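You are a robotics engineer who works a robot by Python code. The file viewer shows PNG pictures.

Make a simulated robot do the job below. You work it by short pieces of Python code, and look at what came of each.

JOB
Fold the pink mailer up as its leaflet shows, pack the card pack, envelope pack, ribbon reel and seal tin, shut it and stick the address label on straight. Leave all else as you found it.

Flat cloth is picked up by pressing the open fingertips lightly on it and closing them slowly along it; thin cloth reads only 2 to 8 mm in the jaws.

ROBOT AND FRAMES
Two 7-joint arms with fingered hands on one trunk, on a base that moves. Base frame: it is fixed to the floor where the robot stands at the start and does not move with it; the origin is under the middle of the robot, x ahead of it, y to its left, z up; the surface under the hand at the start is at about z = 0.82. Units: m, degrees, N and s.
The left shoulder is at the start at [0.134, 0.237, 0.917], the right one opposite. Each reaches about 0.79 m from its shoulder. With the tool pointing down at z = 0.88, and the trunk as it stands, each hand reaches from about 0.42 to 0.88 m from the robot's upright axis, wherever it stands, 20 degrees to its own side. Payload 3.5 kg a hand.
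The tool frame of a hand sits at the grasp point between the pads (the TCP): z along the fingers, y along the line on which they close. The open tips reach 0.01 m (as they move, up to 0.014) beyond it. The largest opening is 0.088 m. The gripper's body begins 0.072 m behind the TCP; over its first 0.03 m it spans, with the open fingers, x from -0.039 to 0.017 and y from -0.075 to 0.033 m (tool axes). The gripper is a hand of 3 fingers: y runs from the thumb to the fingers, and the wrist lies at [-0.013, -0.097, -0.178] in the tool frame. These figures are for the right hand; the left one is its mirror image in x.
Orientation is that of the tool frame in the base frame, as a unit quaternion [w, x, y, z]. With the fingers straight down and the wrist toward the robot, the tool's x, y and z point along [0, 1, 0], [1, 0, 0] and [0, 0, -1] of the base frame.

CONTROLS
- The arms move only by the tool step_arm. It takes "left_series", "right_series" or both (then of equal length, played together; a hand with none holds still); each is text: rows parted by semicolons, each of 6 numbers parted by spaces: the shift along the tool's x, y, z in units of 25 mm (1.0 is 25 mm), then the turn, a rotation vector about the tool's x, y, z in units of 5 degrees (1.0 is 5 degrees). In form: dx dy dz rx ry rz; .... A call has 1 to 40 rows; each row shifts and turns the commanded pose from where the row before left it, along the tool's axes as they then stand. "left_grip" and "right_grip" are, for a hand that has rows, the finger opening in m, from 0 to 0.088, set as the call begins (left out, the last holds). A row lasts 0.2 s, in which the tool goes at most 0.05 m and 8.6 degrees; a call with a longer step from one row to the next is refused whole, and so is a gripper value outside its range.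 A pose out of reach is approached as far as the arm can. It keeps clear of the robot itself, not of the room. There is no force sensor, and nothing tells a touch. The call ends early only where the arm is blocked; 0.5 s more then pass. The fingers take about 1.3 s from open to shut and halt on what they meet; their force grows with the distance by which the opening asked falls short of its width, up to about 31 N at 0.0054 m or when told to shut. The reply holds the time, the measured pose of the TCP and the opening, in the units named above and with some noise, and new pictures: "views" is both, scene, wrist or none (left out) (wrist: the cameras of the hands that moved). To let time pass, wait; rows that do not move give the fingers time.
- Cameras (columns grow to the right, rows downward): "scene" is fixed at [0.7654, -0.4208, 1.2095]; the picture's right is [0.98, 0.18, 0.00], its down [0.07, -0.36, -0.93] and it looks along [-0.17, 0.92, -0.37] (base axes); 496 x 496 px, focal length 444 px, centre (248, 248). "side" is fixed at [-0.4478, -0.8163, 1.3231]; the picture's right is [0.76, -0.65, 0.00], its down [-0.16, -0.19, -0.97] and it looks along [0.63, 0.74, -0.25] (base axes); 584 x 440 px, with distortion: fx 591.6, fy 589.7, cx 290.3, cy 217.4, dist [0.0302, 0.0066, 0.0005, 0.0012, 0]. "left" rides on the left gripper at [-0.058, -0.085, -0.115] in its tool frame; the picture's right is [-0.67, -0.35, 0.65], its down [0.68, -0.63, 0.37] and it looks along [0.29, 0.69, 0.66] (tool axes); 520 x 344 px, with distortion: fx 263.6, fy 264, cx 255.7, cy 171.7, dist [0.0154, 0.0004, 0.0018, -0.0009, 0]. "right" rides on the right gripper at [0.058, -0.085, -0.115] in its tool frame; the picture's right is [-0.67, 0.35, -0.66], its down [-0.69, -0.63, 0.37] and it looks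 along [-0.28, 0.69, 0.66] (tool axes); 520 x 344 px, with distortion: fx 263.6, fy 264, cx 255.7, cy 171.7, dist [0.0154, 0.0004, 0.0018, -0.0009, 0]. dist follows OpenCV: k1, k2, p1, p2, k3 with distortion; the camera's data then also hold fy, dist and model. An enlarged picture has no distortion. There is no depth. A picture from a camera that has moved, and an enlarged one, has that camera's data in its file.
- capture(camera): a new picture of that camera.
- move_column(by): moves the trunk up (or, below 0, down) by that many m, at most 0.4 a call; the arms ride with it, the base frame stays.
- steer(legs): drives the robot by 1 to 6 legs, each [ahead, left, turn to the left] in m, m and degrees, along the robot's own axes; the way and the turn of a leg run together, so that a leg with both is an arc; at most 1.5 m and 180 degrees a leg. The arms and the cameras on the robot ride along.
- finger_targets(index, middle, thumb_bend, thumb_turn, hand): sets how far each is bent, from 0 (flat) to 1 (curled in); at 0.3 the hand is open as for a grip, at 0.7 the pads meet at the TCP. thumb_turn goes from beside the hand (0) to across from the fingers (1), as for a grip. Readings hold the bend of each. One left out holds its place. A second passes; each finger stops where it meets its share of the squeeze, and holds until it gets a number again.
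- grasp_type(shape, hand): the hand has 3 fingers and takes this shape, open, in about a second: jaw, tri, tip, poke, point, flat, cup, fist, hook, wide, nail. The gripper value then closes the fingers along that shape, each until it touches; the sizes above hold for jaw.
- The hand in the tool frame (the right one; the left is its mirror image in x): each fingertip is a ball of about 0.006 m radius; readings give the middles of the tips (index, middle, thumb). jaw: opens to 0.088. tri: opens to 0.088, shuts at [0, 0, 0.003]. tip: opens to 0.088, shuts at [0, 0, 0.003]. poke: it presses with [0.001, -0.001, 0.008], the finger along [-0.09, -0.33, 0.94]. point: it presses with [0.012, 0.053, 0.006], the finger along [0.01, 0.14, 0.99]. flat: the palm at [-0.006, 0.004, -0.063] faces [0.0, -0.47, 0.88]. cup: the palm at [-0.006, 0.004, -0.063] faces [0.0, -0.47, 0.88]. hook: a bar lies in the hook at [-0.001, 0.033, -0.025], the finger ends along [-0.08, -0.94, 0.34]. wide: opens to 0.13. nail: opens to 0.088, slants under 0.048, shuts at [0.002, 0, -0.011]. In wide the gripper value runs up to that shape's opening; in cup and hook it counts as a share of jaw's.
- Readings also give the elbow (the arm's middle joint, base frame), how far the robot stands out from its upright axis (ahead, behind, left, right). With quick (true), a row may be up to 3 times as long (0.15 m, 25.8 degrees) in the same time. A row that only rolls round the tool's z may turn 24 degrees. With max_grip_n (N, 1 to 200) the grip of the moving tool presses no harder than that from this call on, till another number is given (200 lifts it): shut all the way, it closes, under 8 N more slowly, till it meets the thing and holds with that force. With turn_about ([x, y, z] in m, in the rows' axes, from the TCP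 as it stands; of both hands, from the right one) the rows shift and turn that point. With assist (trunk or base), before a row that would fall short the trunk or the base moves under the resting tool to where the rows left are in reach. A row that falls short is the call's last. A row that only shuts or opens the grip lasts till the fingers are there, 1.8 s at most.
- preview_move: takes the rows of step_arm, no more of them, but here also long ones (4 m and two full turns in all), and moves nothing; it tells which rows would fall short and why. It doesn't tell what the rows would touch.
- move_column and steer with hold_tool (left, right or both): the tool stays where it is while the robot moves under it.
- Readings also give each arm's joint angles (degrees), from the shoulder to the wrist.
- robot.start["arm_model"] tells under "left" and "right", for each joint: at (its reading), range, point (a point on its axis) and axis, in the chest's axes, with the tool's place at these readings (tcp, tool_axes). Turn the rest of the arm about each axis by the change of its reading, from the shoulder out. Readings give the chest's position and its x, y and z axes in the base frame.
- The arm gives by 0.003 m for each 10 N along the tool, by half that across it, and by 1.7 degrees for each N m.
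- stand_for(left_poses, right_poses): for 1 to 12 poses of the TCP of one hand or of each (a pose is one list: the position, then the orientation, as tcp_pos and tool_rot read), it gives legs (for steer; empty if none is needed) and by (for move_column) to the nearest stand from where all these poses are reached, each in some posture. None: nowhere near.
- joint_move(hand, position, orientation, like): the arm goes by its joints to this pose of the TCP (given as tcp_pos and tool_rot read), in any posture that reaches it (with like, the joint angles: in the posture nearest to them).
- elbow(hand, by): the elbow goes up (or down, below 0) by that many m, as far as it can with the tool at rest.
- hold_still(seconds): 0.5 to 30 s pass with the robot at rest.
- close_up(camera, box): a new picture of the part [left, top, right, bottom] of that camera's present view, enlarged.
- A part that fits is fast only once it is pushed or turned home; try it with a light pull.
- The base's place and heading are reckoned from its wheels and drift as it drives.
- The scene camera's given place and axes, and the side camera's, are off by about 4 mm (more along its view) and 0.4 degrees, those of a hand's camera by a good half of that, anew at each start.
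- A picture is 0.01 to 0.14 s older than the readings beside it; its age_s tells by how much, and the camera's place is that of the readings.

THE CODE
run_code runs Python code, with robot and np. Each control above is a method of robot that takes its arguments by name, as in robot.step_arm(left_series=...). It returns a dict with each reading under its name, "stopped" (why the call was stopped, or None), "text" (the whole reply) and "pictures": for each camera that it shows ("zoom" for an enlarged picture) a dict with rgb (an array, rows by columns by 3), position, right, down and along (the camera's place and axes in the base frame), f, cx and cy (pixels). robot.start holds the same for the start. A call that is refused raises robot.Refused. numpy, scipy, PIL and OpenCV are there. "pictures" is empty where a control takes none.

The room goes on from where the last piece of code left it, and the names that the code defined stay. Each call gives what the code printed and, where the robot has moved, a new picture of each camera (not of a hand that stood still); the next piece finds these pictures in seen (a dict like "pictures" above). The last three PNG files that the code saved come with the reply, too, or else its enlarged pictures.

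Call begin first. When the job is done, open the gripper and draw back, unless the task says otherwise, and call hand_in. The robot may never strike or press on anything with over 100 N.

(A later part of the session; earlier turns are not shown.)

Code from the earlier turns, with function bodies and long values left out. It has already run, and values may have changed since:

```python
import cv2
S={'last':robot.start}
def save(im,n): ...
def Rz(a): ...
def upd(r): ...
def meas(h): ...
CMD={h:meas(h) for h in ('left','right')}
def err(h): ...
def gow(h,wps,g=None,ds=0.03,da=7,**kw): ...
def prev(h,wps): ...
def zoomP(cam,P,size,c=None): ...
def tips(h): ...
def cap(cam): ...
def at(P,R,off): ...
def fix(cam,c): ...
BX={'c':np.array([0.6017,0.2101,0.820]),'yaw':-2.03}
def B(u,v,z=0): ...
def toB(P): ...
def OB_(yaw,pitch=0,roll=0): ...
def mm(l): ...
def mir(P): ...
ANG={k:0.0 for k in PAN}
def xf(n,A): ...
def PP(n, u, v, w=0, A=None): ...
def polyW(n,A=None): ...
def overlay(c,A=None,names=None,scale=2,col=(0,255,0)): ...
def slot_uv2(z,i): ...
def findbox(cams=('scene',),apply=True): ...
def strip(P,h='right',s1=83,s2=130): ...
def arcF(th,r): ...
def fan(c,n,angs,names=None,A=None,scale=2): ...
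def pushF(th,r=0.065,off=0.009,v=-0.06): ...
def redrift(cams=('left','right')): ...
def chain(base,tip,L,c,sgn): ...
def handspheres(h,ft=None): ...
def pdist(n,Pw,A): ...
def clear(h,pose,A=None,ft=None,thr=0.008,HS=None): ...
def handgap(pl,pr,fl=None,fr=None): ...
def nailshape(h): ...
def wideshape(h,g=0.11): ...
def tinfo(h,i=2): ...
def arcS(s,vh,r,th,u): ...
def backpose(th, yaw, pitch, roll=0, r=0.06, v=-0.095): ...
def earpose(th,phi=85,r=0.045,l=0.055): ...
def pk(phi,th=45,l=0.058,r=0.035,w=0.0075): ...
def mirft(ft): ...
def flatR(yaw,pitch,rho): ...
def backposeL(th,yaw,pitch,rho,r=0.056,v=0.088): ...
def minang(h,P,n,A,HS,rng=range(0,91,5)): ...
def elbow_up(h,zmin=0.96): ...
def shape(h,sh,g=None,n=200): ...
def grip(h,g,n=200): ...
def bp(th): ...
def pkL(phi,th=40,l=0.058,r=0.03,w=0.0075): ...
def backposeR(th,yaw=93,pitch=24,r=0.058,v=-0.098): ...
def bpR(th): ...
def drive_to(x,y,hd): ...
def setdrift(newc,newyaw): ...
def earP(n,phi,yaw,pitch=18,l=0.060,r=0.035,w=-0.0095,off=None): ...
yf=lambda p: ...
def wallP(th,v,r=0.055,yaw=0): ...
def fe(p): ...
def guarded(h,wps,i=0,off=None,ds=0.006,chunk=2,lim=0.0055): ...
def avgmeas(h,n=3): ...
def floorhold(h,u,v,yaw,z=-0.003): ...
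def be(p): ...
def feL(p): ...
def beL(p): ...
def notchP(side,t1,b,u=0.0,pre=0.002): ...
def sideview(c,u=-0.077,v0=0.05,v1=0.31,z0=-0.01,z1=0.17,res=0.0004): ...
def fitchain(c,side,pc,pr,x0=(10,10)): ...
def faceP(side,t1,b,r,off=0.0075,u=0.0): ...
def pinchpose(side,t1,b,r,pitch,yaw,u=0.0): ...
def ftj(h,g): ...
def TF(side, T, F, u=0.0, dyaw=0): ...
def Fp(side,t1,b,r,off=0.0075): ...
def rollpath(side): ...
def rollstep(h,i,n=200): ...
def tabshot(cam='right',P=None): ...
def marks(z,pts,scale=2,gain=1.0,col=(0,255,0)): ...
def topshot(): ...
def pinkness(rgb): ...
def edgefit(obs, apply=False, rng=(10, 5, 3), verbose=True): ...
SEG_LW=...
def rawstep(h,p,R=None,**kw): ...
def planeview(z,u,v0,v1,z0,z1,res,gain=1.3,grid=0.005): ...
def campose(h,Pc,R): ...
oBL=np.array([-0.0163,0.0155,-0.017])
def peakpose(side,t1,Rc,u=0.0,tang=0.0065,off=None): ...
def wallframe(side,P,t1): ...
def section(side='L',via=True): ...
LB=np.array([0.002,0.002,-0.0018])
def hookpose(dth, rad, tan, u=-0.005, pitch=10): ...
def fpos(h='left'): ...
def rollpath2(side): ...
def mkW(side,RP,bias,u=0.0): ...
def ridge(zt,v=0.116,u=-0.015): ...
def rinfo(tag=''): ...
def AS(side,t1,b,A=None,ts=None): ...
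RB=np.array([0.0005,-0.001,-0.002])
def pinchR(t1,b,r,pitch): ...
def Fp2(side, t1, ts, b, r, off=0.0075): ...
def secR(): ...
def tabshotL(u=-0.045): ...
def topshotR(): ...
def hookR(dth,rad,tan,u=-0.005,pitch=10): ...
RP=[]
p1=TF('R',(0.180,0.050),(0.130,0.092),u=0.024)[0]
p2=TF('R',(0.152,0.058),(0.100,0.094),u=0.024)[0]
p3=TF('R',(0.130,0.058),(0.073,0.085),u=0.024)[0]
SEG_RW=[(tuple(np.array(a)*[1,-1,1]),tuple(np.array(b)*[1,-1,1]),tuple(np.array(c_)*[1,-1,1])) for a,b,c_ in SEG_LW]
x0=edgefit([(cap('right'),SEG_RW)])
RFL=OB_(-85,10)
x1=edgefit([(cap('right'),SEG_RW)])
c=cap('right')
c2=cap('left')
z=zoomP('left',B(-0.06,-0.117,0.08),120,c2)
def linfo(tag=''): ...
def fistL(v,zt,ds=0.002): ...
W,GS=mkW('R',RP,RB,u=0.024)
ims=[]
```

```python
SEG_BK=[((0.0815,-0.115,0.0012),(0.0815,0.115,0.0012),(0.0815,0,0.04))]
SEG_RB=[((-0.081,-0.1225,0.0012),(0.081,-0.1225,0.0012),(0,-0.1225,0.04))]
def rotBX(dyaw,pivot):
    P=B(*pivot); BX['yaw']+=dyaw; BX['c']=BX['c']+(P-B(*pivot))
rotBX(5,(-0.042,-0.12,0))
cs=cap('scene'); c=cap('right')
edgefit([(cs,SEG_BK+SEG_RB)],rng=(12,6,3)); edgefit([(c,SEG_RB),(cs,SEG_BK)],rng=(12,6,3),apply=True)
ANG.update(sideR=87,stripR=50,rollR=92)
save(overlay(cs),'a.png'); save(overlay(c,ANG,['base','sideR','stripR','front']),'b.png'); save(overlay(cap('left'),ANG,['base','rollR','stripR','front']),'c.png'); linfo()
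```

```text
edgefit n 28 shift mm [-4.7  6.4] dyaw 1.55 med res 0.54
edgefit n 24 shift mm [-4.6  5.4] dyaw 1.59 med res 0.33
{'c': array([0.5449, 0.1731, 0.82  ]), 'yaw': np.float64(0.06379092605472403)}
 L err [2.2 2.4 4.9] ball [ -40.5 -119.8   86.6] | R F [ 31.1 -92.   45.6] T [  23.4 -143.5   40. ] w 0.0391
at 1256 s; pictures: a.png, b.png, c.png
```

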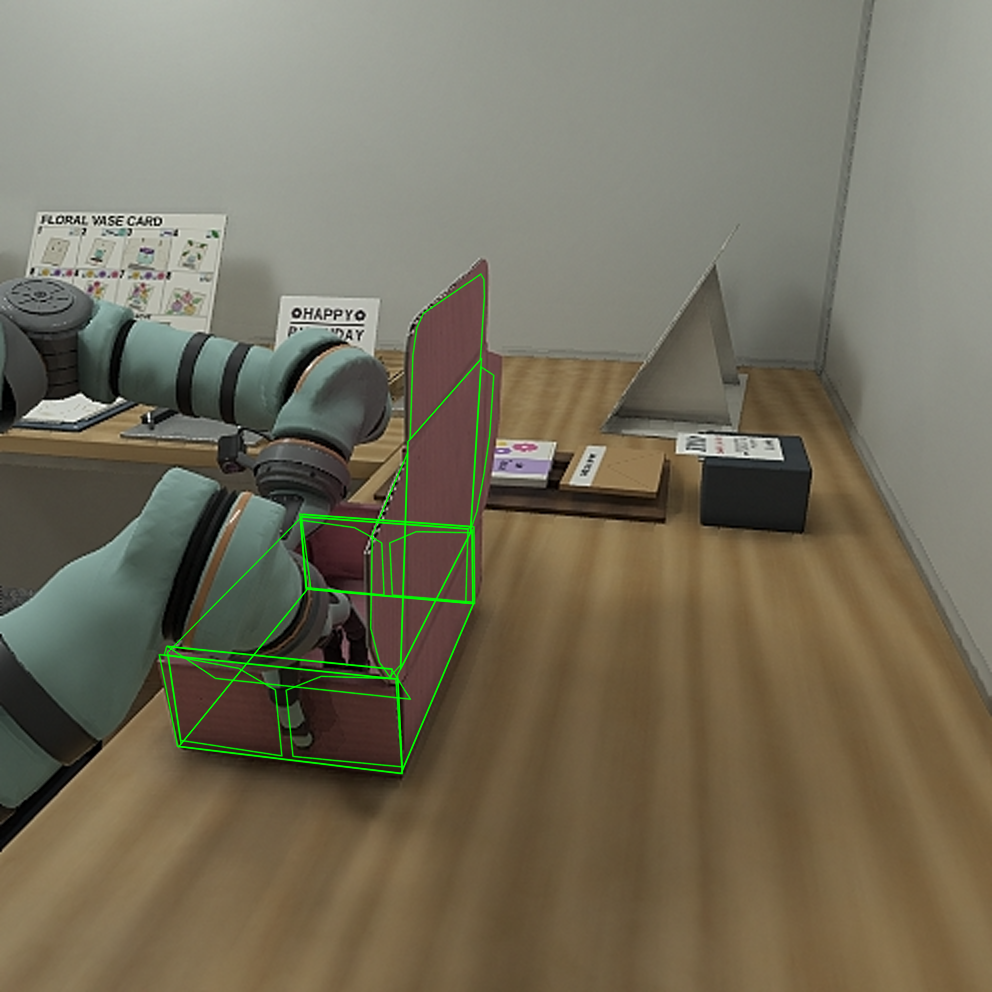

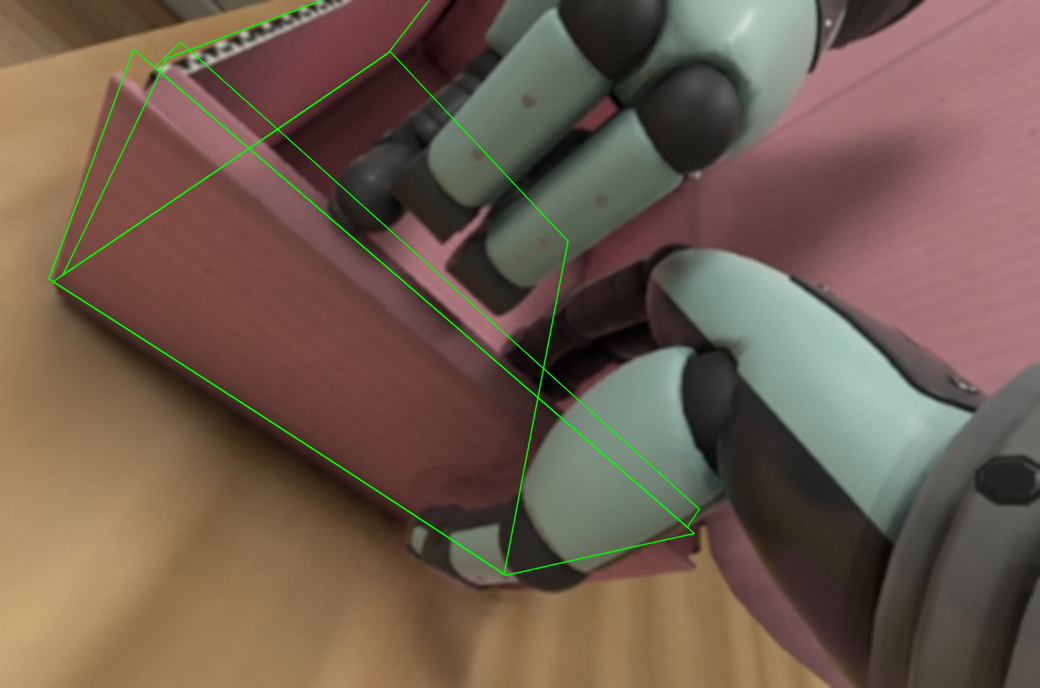

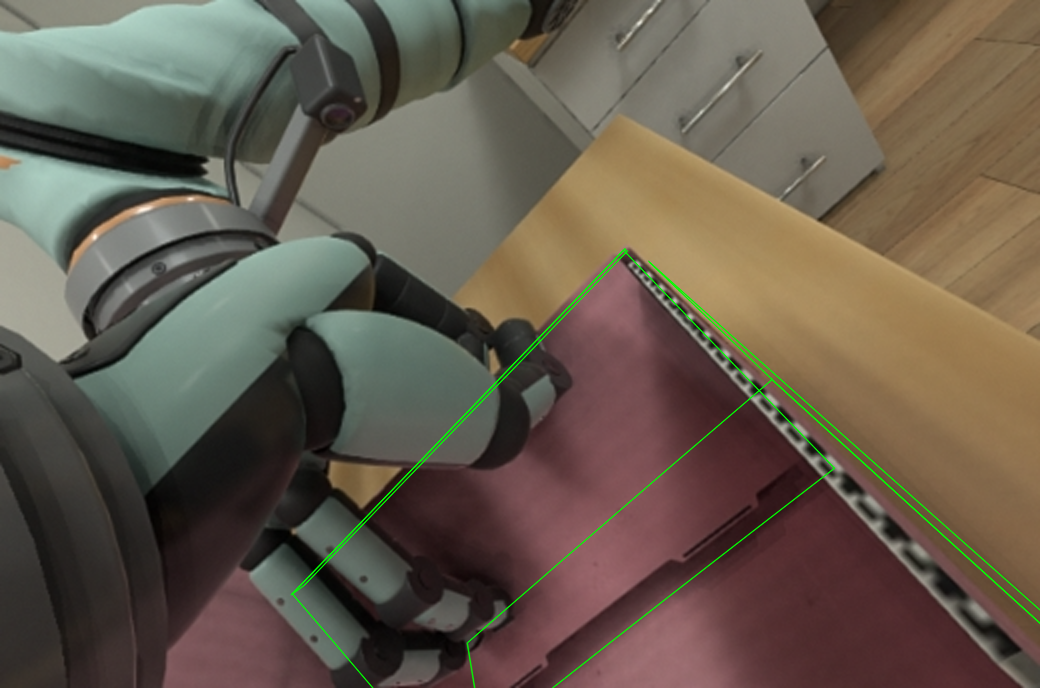

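```python
p,R=CMD['left']
gow('left',[(p+[0,0,0.007],R)],ds=0.001,quiet=True); gow('left',[(p+[0,0,0.022],R)],ds=0.002,quiet=True); upd(robot.hold_still(seconds=0.7))
cs=cap('scene'); c=cap('right')
edgefit([(cs,SEG_BK+SEG_RB)],rng=(12,6,3)); edgefit([(c,SEG_RB),(cs,SEG_BK)],rng=(12,6,3),apply=True)
save(overlay(cs),'a.png'); save(overlay(c,ANG,['base','sideR','stripR','front']),'b.png'); save(overlay(cap('left'),ANG,['base','rollR','stripR','front']),'c.png'); linfo()
```

```text
edgefit n 28 shift mm [ 5.3 -0.4] dyaw -2.85 med res 0.33
edgefit n 25 shift mm [ 5.4 -2.1] dyaw -2.89 med res 0.23
{'c': array([0.5503, 0.1711, 0.82  ]), 'yaw': np.float64(-2.8219328439558327)}
 L err [ 3.1  1.1 -2.3] ball [ -38.9 -120.5   98.9] | R F [ 31.2 -87.3  44.2] T [  25.9 -139.6   39.4] w 0.039
at 1261 s; pictures: scene, left, side, a.png, b.png, c.png
```

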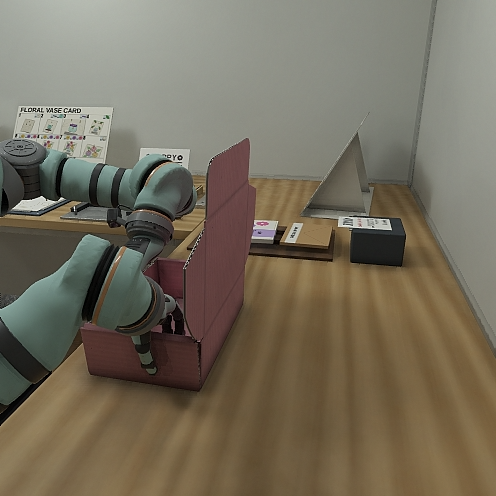

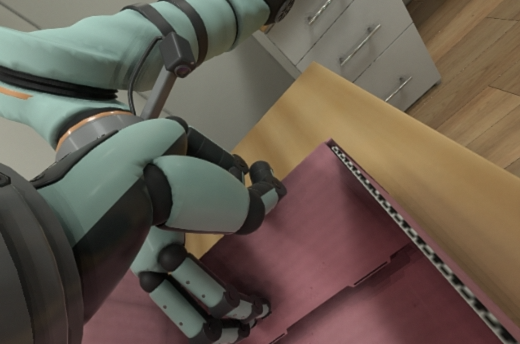

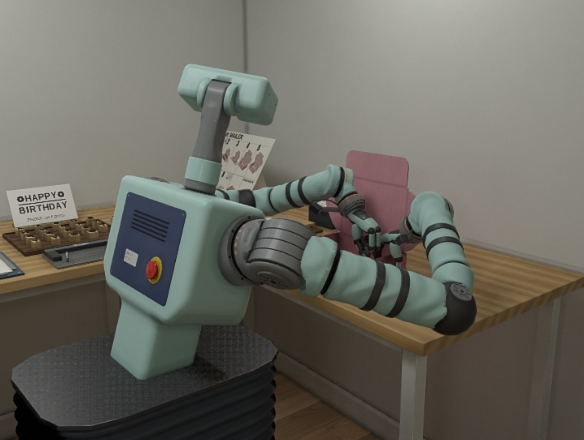

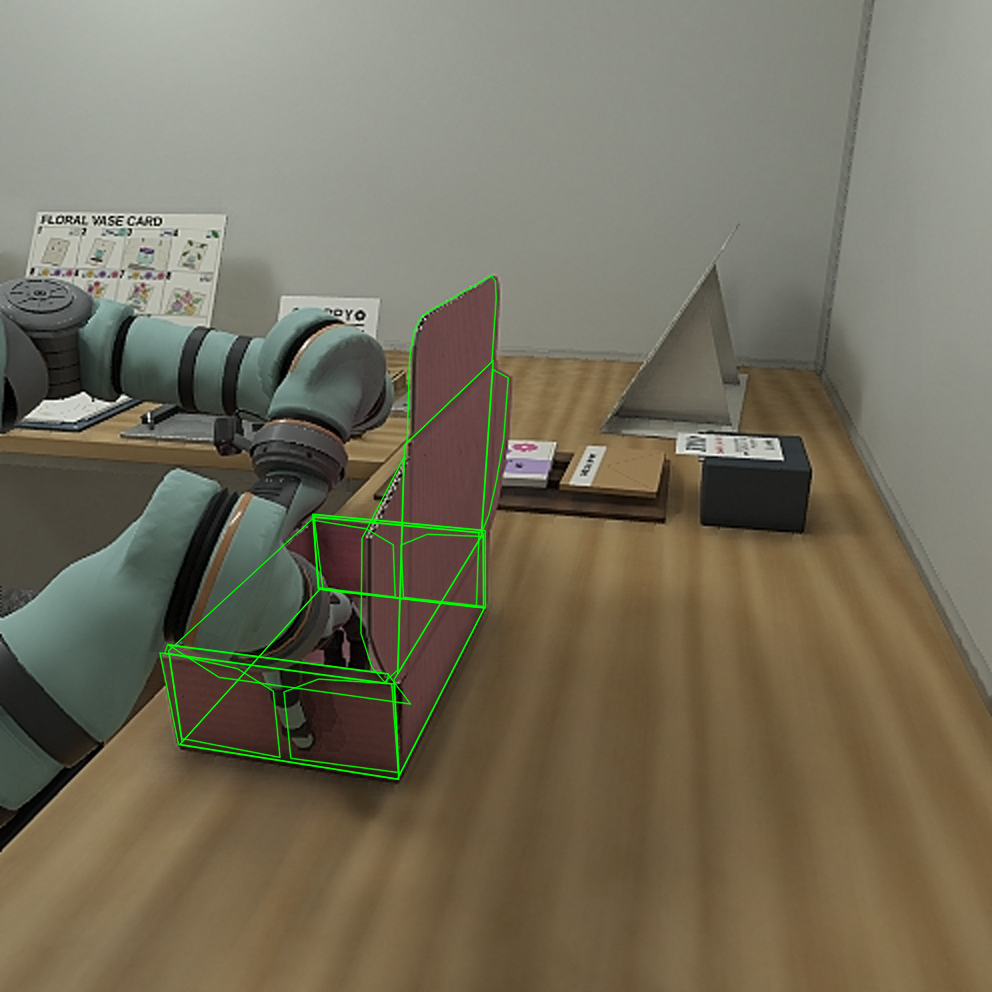

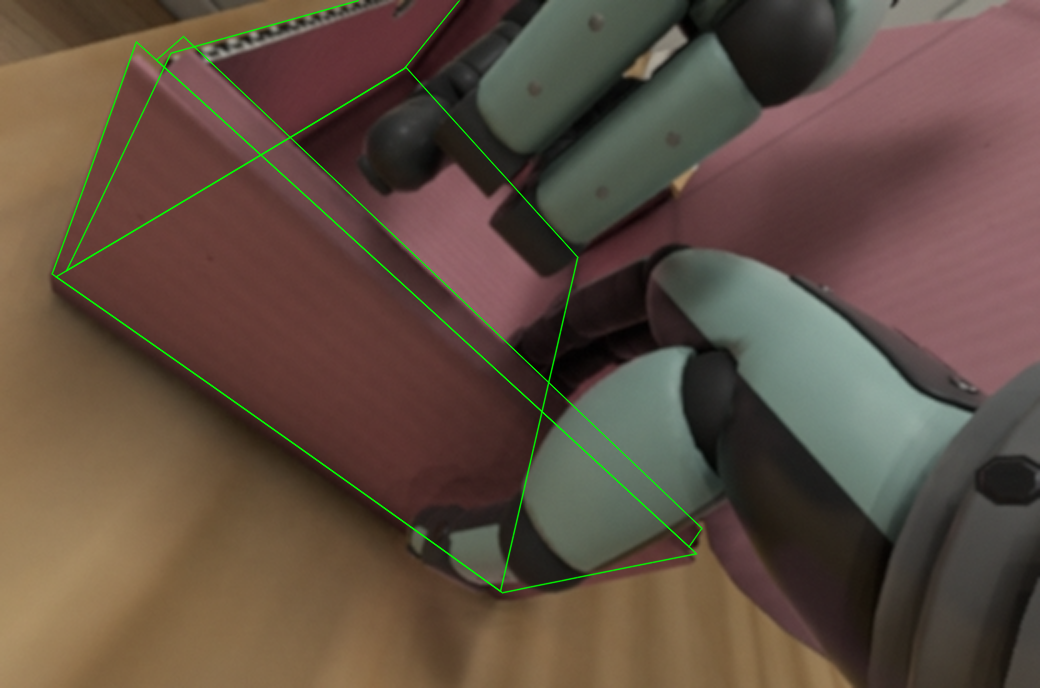

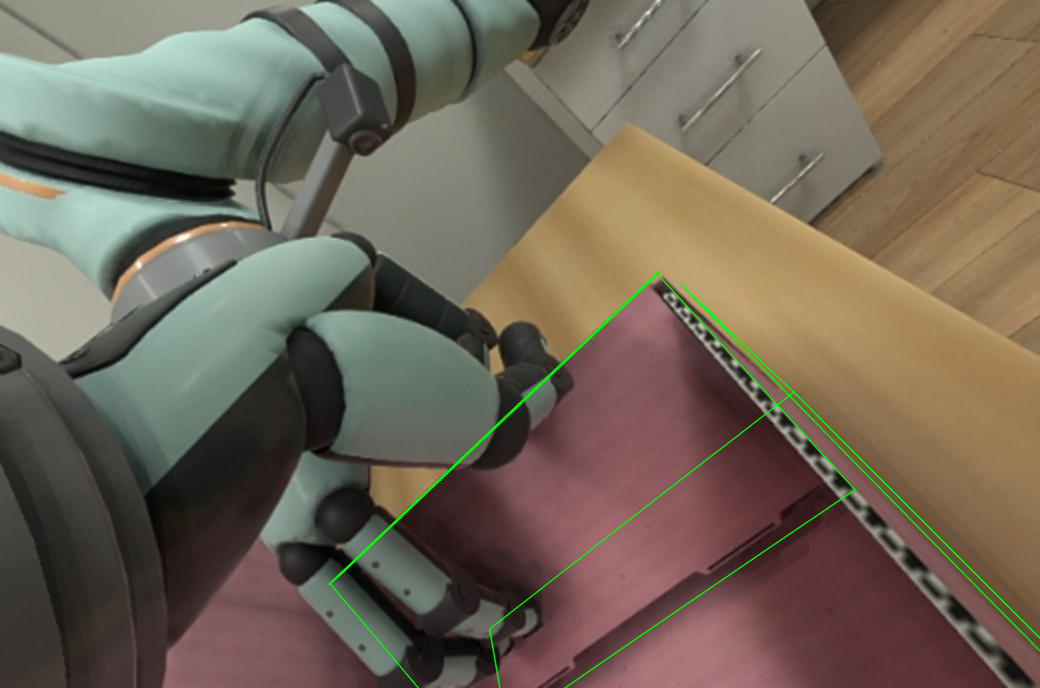

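```python
RP=[]
for ts,b,zT,r in [(45,148,0.038,0.049),(50,154,0.035,0.049),(70,160,0.032,0.050),(80,166,0.029,0.051),(70,173,0.027,0.051),(75,180,0.026,0.052)]:
    RP.append((89,b,np.array([0.1295,zT]),Fp2('R',88.5,ts,b,r)))
W,GS=mkW('R',RP,RB,u=0.024); print(np.round(GS,3))
gow('left',[(CMD['left'][0]+[0,0,0.01],CMD['left'][1])],quiet=True)
grip('right',GS[0],200)
gow('right',[W[0]],ds=0.003,quiet=True); rollstep('right',1)
cs=cap('scene'); c=cap('right')
edgefit([(c,SEG_RB),(cs,SEG_BK)],rng=(8,5,3),apply=True)
gow('left',[at(B(-0.042,-0.119,0.100)-LB,RFL,oBL)],ds=0.01,quiet=True); linfo()
c=cap('right'); z=zoomP('right',B(-0.055,-0.117,0.085),160,c); save(marks(z,[np.array([B(-0.0765,-0.118,0.082),B(0.0,-0.118,0.082)]),tips('left')[2]]),'a.png')
c2=cap('left'); z=zoomP('left',B(-0.06,-0.117,0.08),120,c2); save(marks(z,[np.array([B(-0.0765,-0.118,0.082),B(0.0,-0.118,0.082)])],gain=1.3),'b.png')
```

```text
[0.033 0.029 0.026 0.022 0.016 0.01 ]
154 F [-95.5  39.8] want [88.9 40.6] T [-119.8   37.5] want [129.5  35. ] err [ 0.8 -1.6 -2.2]
edgefit n 14 shift mm [-1.5  0.1] dyaw 0.42 med res 0.09
{'c': array([0.5488, 0.1711, 0.82  ]), 'yaw': np.float64(-2.3976206144878445)}
 L err [ 2.   1.6 -2.4] ball [ -42.4 -117.7   97.8] | R F [ 27.4 -94.9  38.6] T [  25.6 -126.2   34.4] w 0.0165
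at 1267 s; pictures: scene, right, side, a.png, b.png
```

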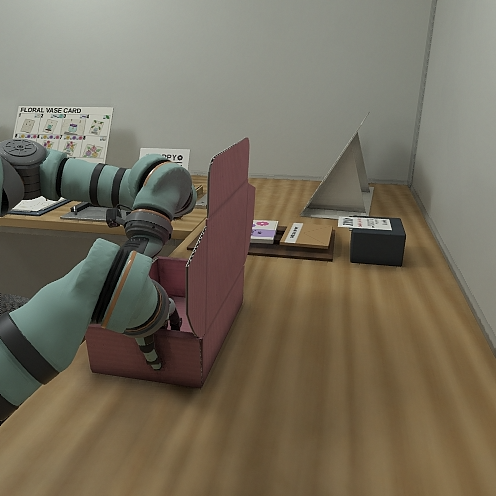

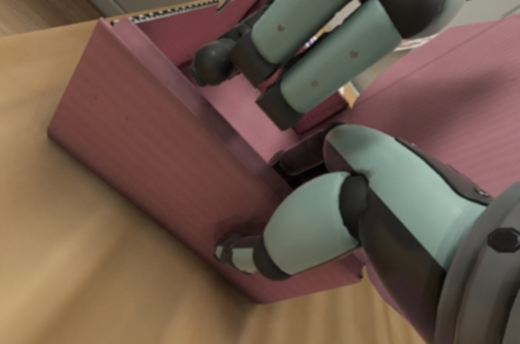

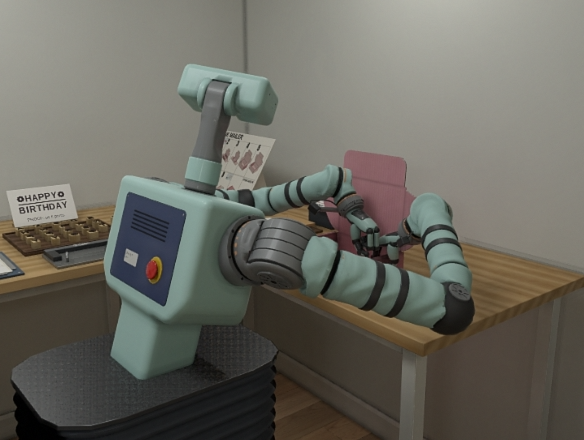

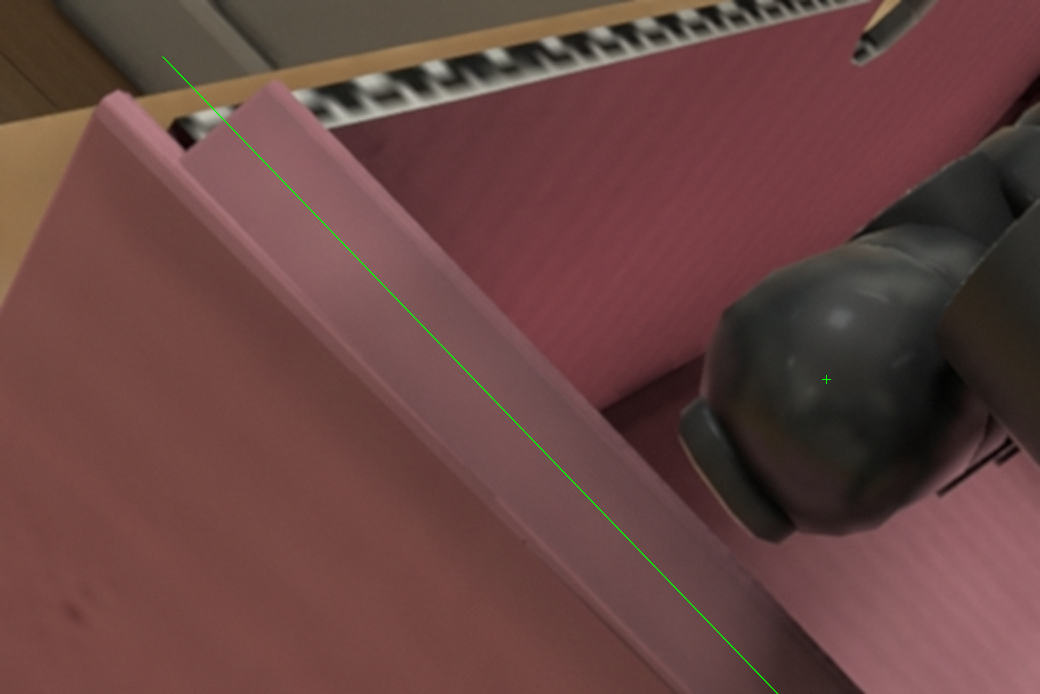

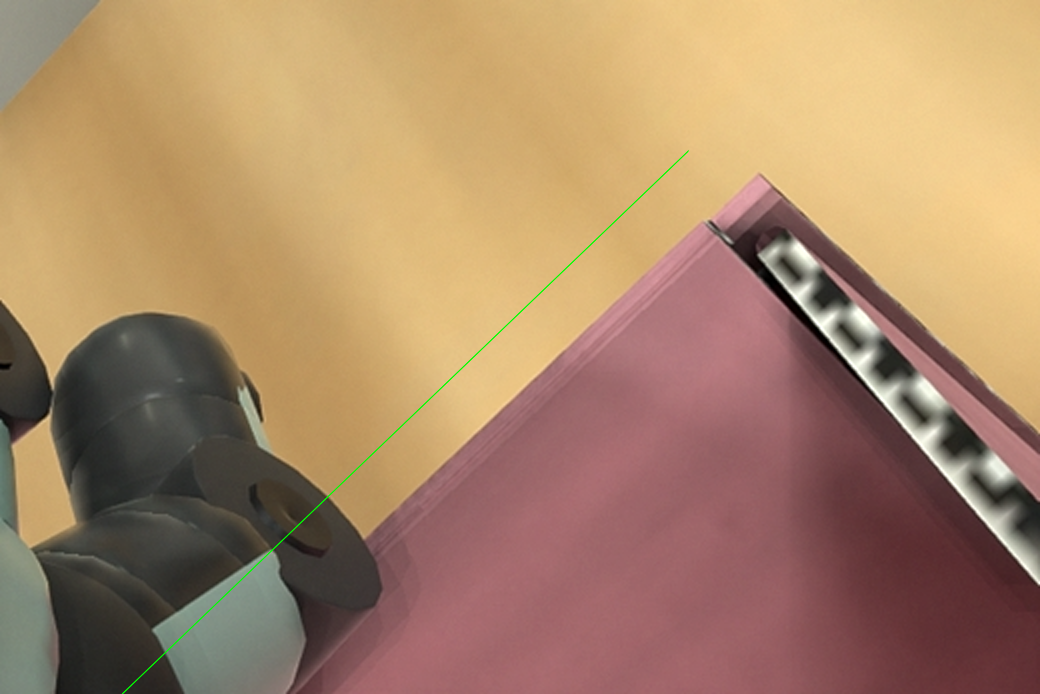

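```python
BX['c']=B(0,0.003,0)
fistL(-0.1180,0.100,0.004)
ims=[]
for v,zt in [(-0.1180,0.091),(-0.1180,0.086),(-0.1175,0.082),(-0.117,0.079),(-0.1165,0.0765)]:
    fistL(v,zt); linfo()
    c=cap('right'); z=zoomP('right',B(-0.06,-0.117,0.083),170,c); ims.append(z['rgb'])
    if err('left')[0][2]>0.008: break
ims.append(cv2.resize(cap('scene')['rgb'][100:430,:],(520,347)))
while len(ims)<6: ims.append(ims[-1]*0)
save(np.vstack([np.hstack(ims[:2]),np.hstack(ims[2:4]),np.hstack(ims[4:])]),'a.png')
```

```text
L err [ 2.8  1.9 -3.3] ball [ -41.  -117.7   88.1] | R F [ 27.4 -97.9  38.6] T [  24.6 -128.7   35.7] w 0.019
 L err [ 2.6  2.7 -1.1] ball [ -41.5 -117.3   87.1] | R F [ 27.3 -98.   38.4] T [  24.8 -129.2   35.4] w 0.019
 L err [1.6 0.8 2.7] ball [ -42.  -119.6   88.8] | R F [ 27.  -98.2  38.4] T [  24.  -129.4   34.5] w 0.0188
 L err [1.4 1.6 5.3] ball [ -42.7 -118.9   88.3] | R F [ 27.1 -97.1  37.8] T [  24.  -128.3   33.9] w 0.0179
 L err [0.7 3.1 6.5] ball [ -43.1 -116.    87.5] | R F [ 26.9 -96.9  37.8] T [  23.8 -128.1   33.9] w 0.0175
at 1273 s; pictures: scene, left, side, a.png
```

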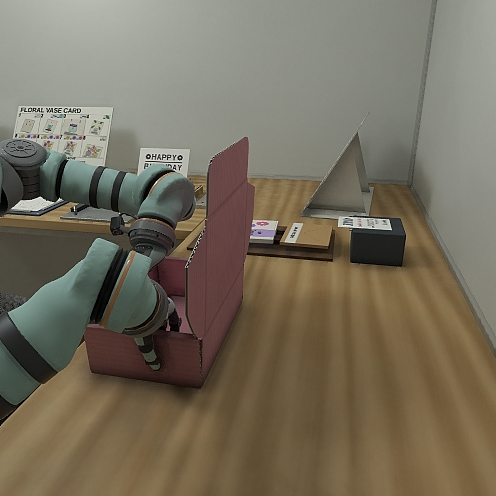

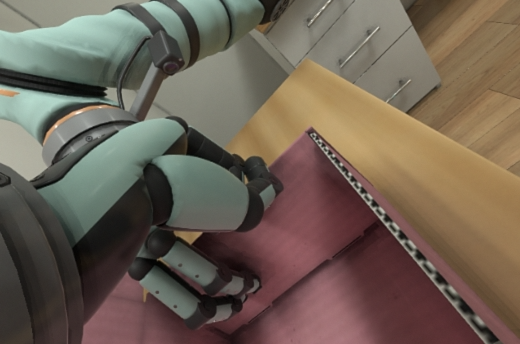

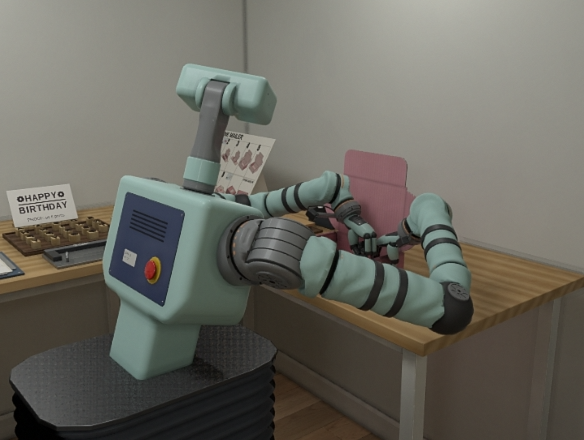

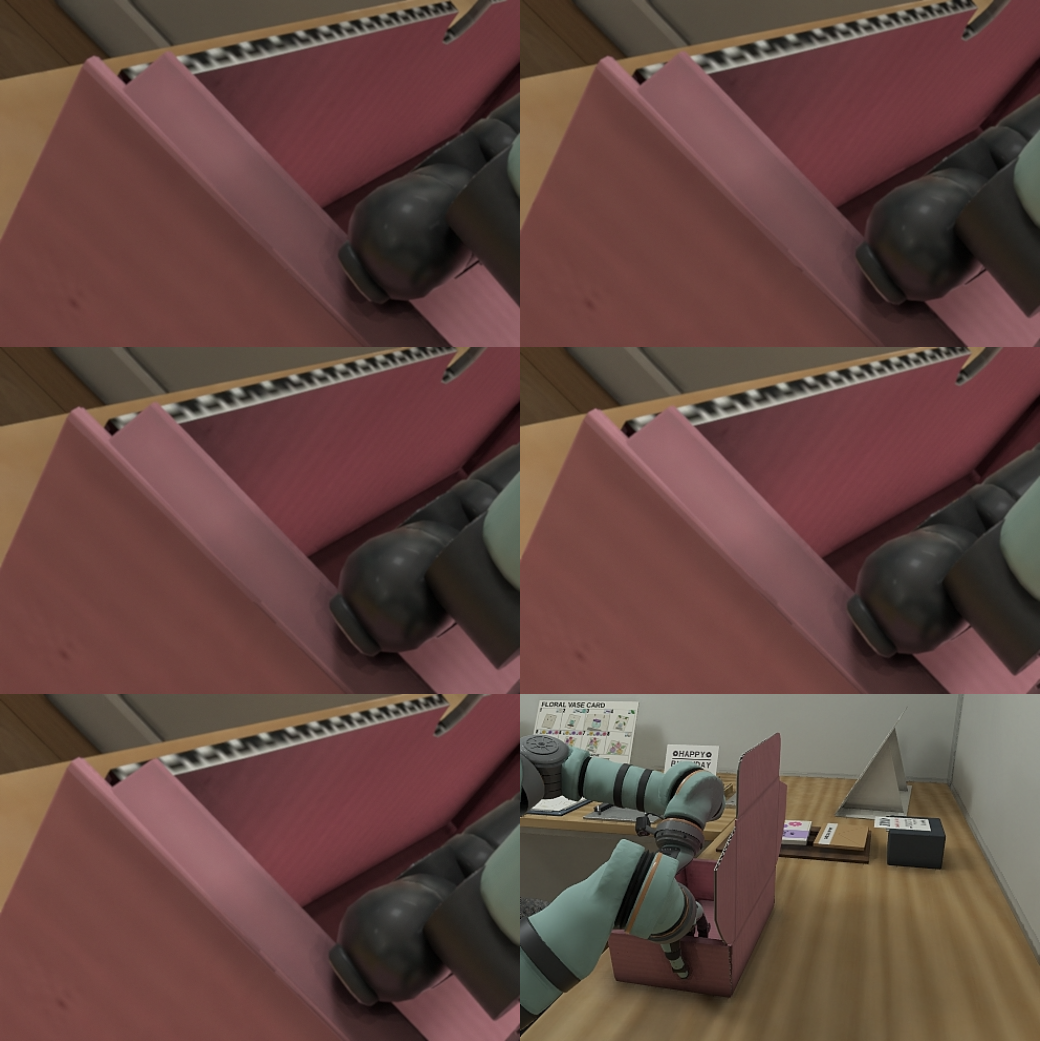

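```python
ims=[]
def snap():
    c=cap('right'); z=zoomP('right',B(-0.06,-0.117,0.083),170,c); c2=cap('left'); z2=zoomP('left',B(-0.045,-0.10,0.003),110,c2)
    ims.append(np.hstack([z['rgb'],np.clip(z2['rgb']*1.8,0,255).astype(np.uint8)]))
rawstep('left',at(B(-0.042,-0.116,0.0745)-LB,RFL,oBL)[0]); upd(robot.hold_still(seconds=0.8)); linfo(); snap()
p,R=CMD['right']; gow('right',[(p+Rz(BX['yaw'])@np.array([0,-0.002,-0.003]),R)],ds=0.002,quiet=True); upd(robot.hold_still(seconds=0.5)); linfo(); snap()
grip('right',0.0145,200); upd(robot.hold_still(seconds=0.5)); linfo(); snap()
save(np.vstack(ims),'a.png')
```

```text
L err [0.9 2.9 7.8] ball [ -42.8 -114.3   86.1] | R F [ 26.7 -90.9  38.5] T [  24.6 -132.3   33.9] w 0.0267
 L err [1.  2.8 7.8] ball [ -42.5 -115.    85. ] | R F [ 27.1 -93.3  35.8] T [  25.  -134.7   31.2] w 0.0267
 L err [0.9 2.9 7.7] ball [ -42.6 -114.9   84.9] | R F [  26.5 -101.    34.8] T [  24.7 -128.4   33. ] w 0.0144
at 1278 s; pictures: scene, right, side, a.png
```

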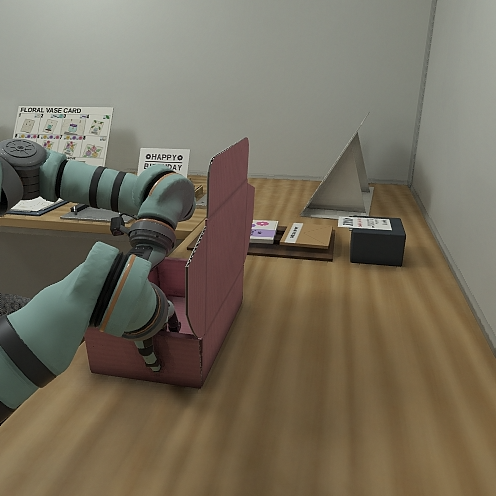

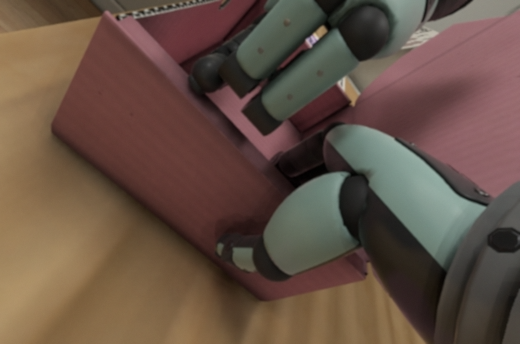

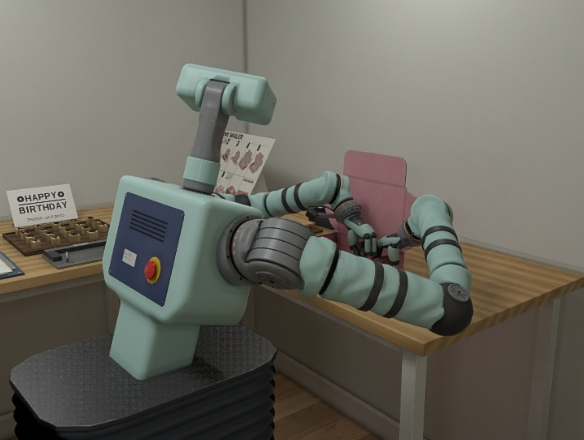

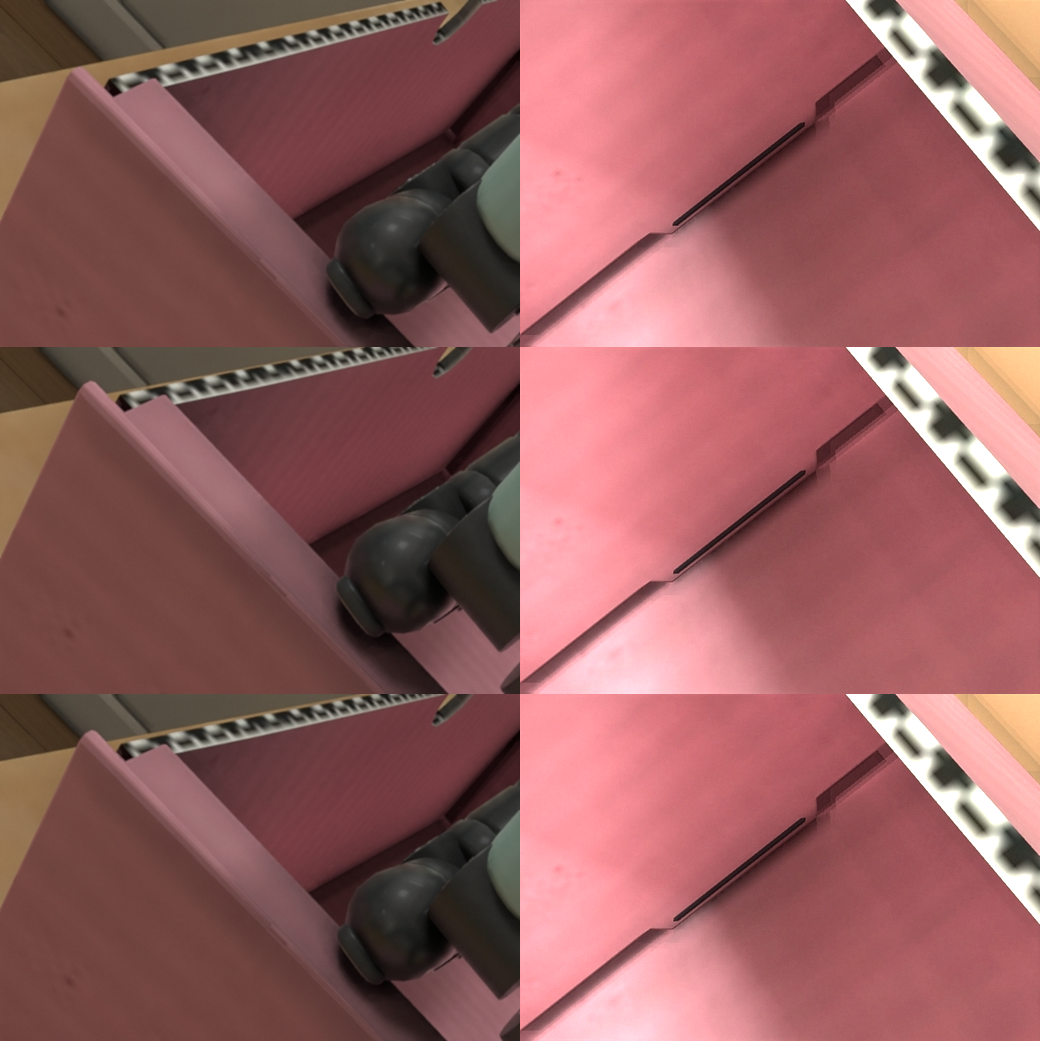

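```python
ims=[]
rawstep('left',at(B(-0.042,-0.116,0.082)-LB,RFL,oBL)[0]); fistL(-0.116,0.092)
ps=TF('R',(0.129,0.027),(0.106,0.027),u=0.024)[0]; gow('right',[(ps[0]-RB,ps[1])],ds=0.002,da=3,quiet=True); linfo()
grip('right',0.009,200); upd(robot.hold_still(seconds=0.5)); linfo(); snap()
grip('right',0.0,200); upd(robot.hold_still(seconds=0.5)); linfo(); snap()
grip('right',0.010,200); upd(robot.hold_still(seconds=0.5)); linfo(); snap()
save(np.vstack(ims),'a.png')
```

```text
L err [ 2.3  1.1 -2.7] ball [ -42.8 -115.    89.5] | R F [  26.1 -105.5   24.7] T [  24.  -132.7   26.8] w 0.0154
 L err [ 2.4  1.3 -2.3] ball [ -42.7 -114.8   89.9] | R F [  25.5 -108.8   25.4] T [  23.  -128.5   26.2] w 0.0096
 L err [ 2.3  1.2 -2.4] ball [ -42.8 -114.9   89.8] | R F [  24.7 -110.    26.5] T [  22.8 -126.5   28.2] w 0.007
 L err [ 2.3  1.2 -2.4] ball [ -42.8 -114.9   89.8] | R F [  25.8 -108.3   24.8] T [  23.5 -128.4   27.6] w 0.0124
at 1286 s; pictures: scene, right, left, side, a.png
```

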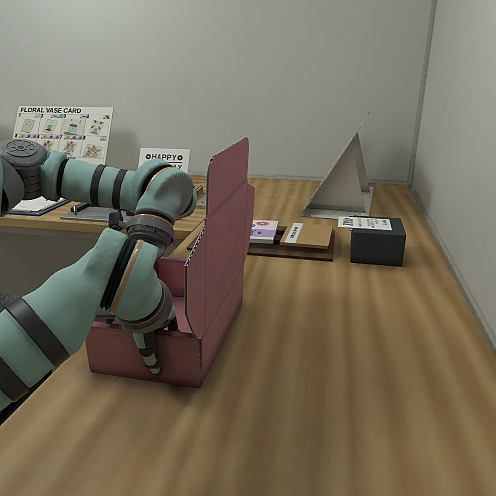

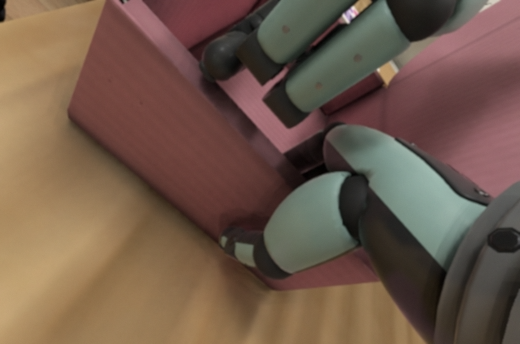

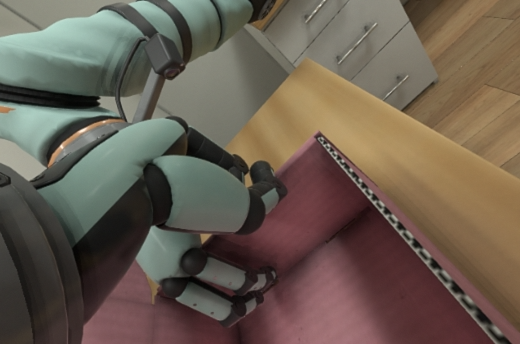

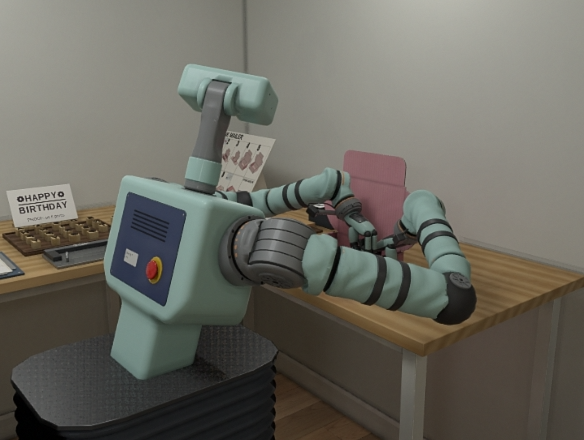

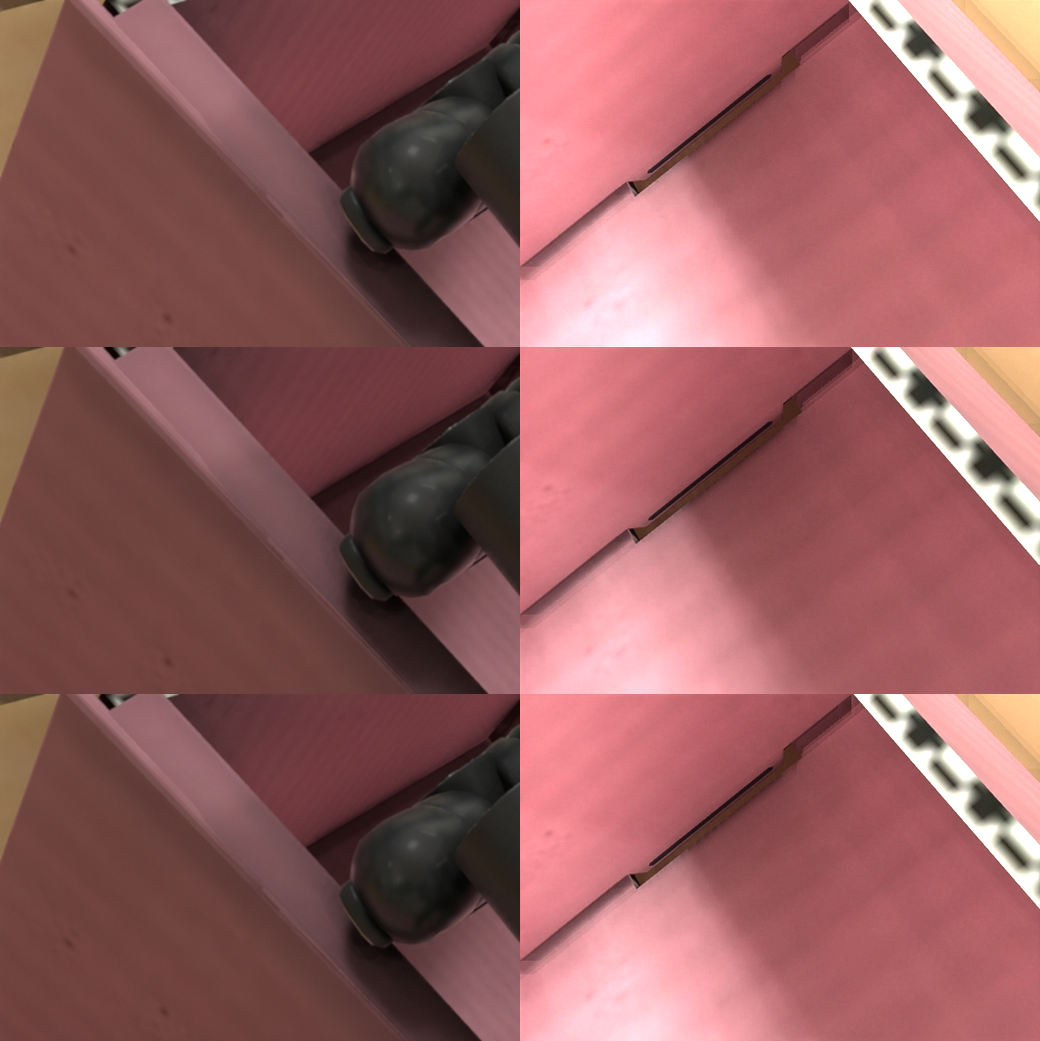

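```python
ims=[]
fistL(-0.1160,0.087); fistL(-0.1160,0.080); linfo()
rawstep('left',at(B(-0.042,-0.1155,0.0745)-LB,RFL,oBL)[0]); upd(robot.hold_still(seconds=0.8)); linfo(); snap()
grip('right',0.016,200); upd(robot.hold_still(seconds=0.8)); linfo(); snap()
save(np.vstack(ims),'a.png')
```

```text
L err [0.6 2.3 1.4] ball [ -43.3 -116.8   85.3] | R F [  25.1 -108.4   25.1] T [  22.8 -130.1   27.2] w 0.0096
 L err [1.3 2.5 6. ] ball [ -42.1 -115.7   85. ] | R F [  24.2 -107.5   25.7] T [  21.5 -130.2   25.6] w 0.0091
 L err [2.4 1.6 5. ] ball [ -41.4 -114.9   82.8] | R F [  25.9 -102.8   26.5] T [  24.6 -132.2   28.1] w 0.0184
at 1294 s; pictures: scene, right, left, side, a.png
```

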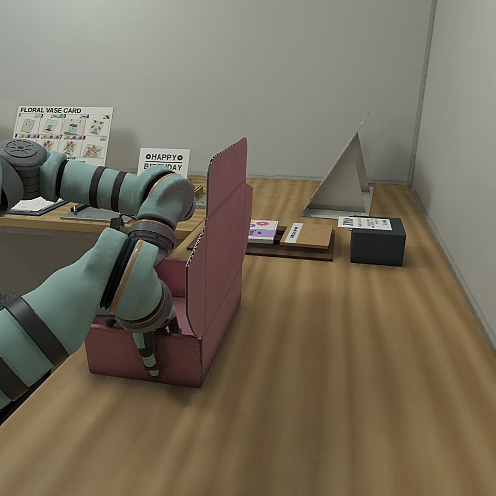

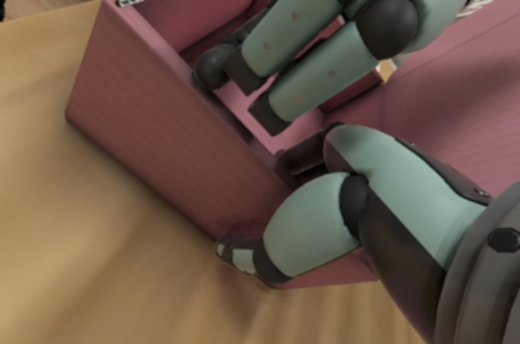

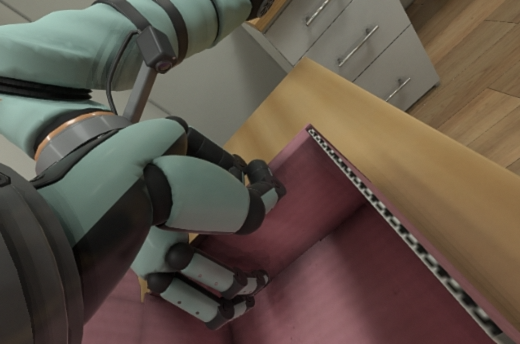

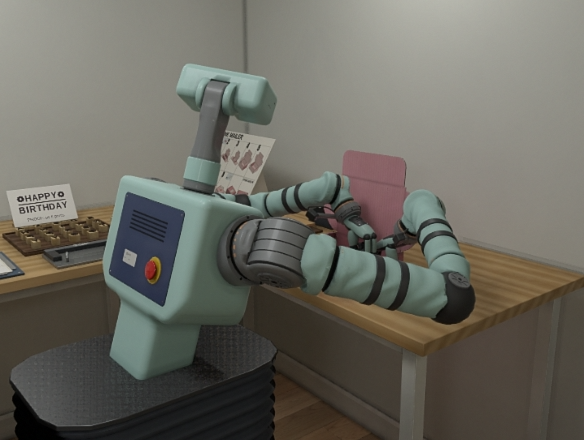

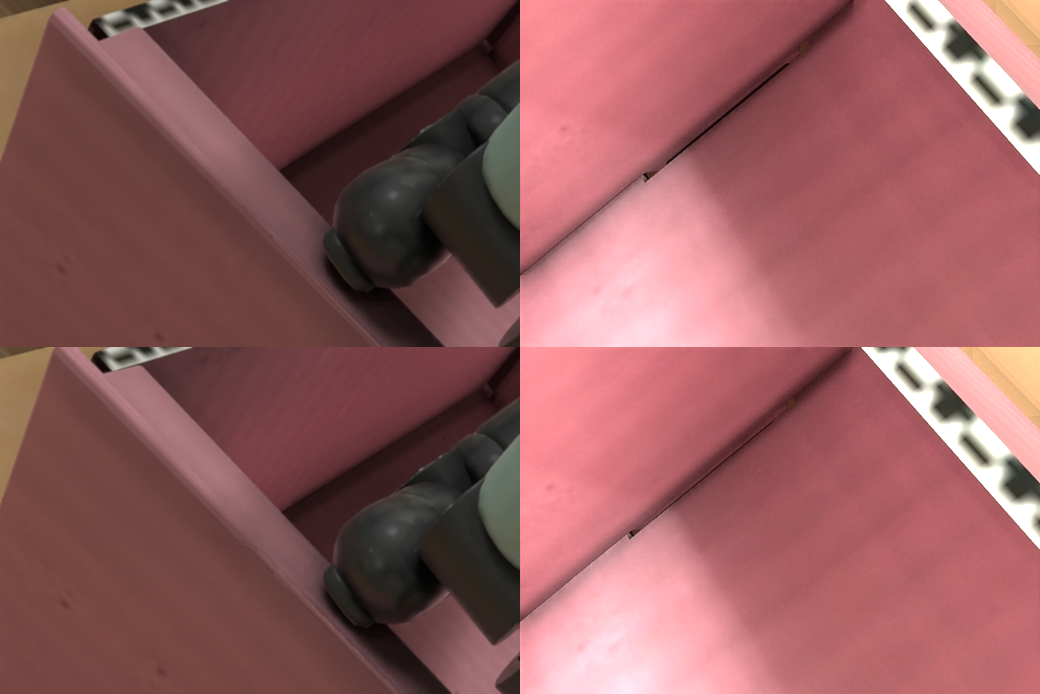

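```python
grip('right',0.035,200)
rawstep('left',at(B(-0.042,-0.1155,0.082)-LB,RFL,oBL)[0]); fistL(-0.1155,0.10,0.003)
p,R=CMD['right']; gow('right',[(p+[0,0,0.07],R)],ds=0.012,quiet=True)
gow('left',[(B(-0.03,-0.02,0.14),OB_(-85,0)),(B(-0.02,0.05,0.12),OB_(-85,0))],quiet=True)
gow('right',[(B(-0.03,-0.13,0.13),OB_(85,0))],quiet=True)
upd(robot.hold_still(seconds=2))
c=cap('left'); c2=cap('right'); cs=cap('scene')
edgefit([(c2,SEG_RB),(cs,SEG_BK+SEG_RB)],rng=(8,5,3),apply=True)
ANG.update(sideR=90,stripR=88,rollR=92,feR=90,beR=90)
ims=[]
for cam,cc,s in (('left',c,-1),('right',c2,1)):
    row=[]
    for u in (-0.042,0.042):
        z=zoomP(cam,B(u,s*0.113,0.003),87,cc); row.append(np.clip(z['rgb']*1.8,0,255).astype(np.uint8))
    ims.append(np.hstack(row))
save(np.vstack(ims),'a.png'); save(overlay(cs),'b.png')
```

```text
edgefit n 42 shift mm [-1.9  2.6] dyaw 0.95 med res 0.24
{'c': array([0.547 , 0.1767, 0.82  ]), 'yaw': np.float64(-1.4454950529466364)}
at 1305 s; pictures: scene, right, left, side, a.png, b.png
```

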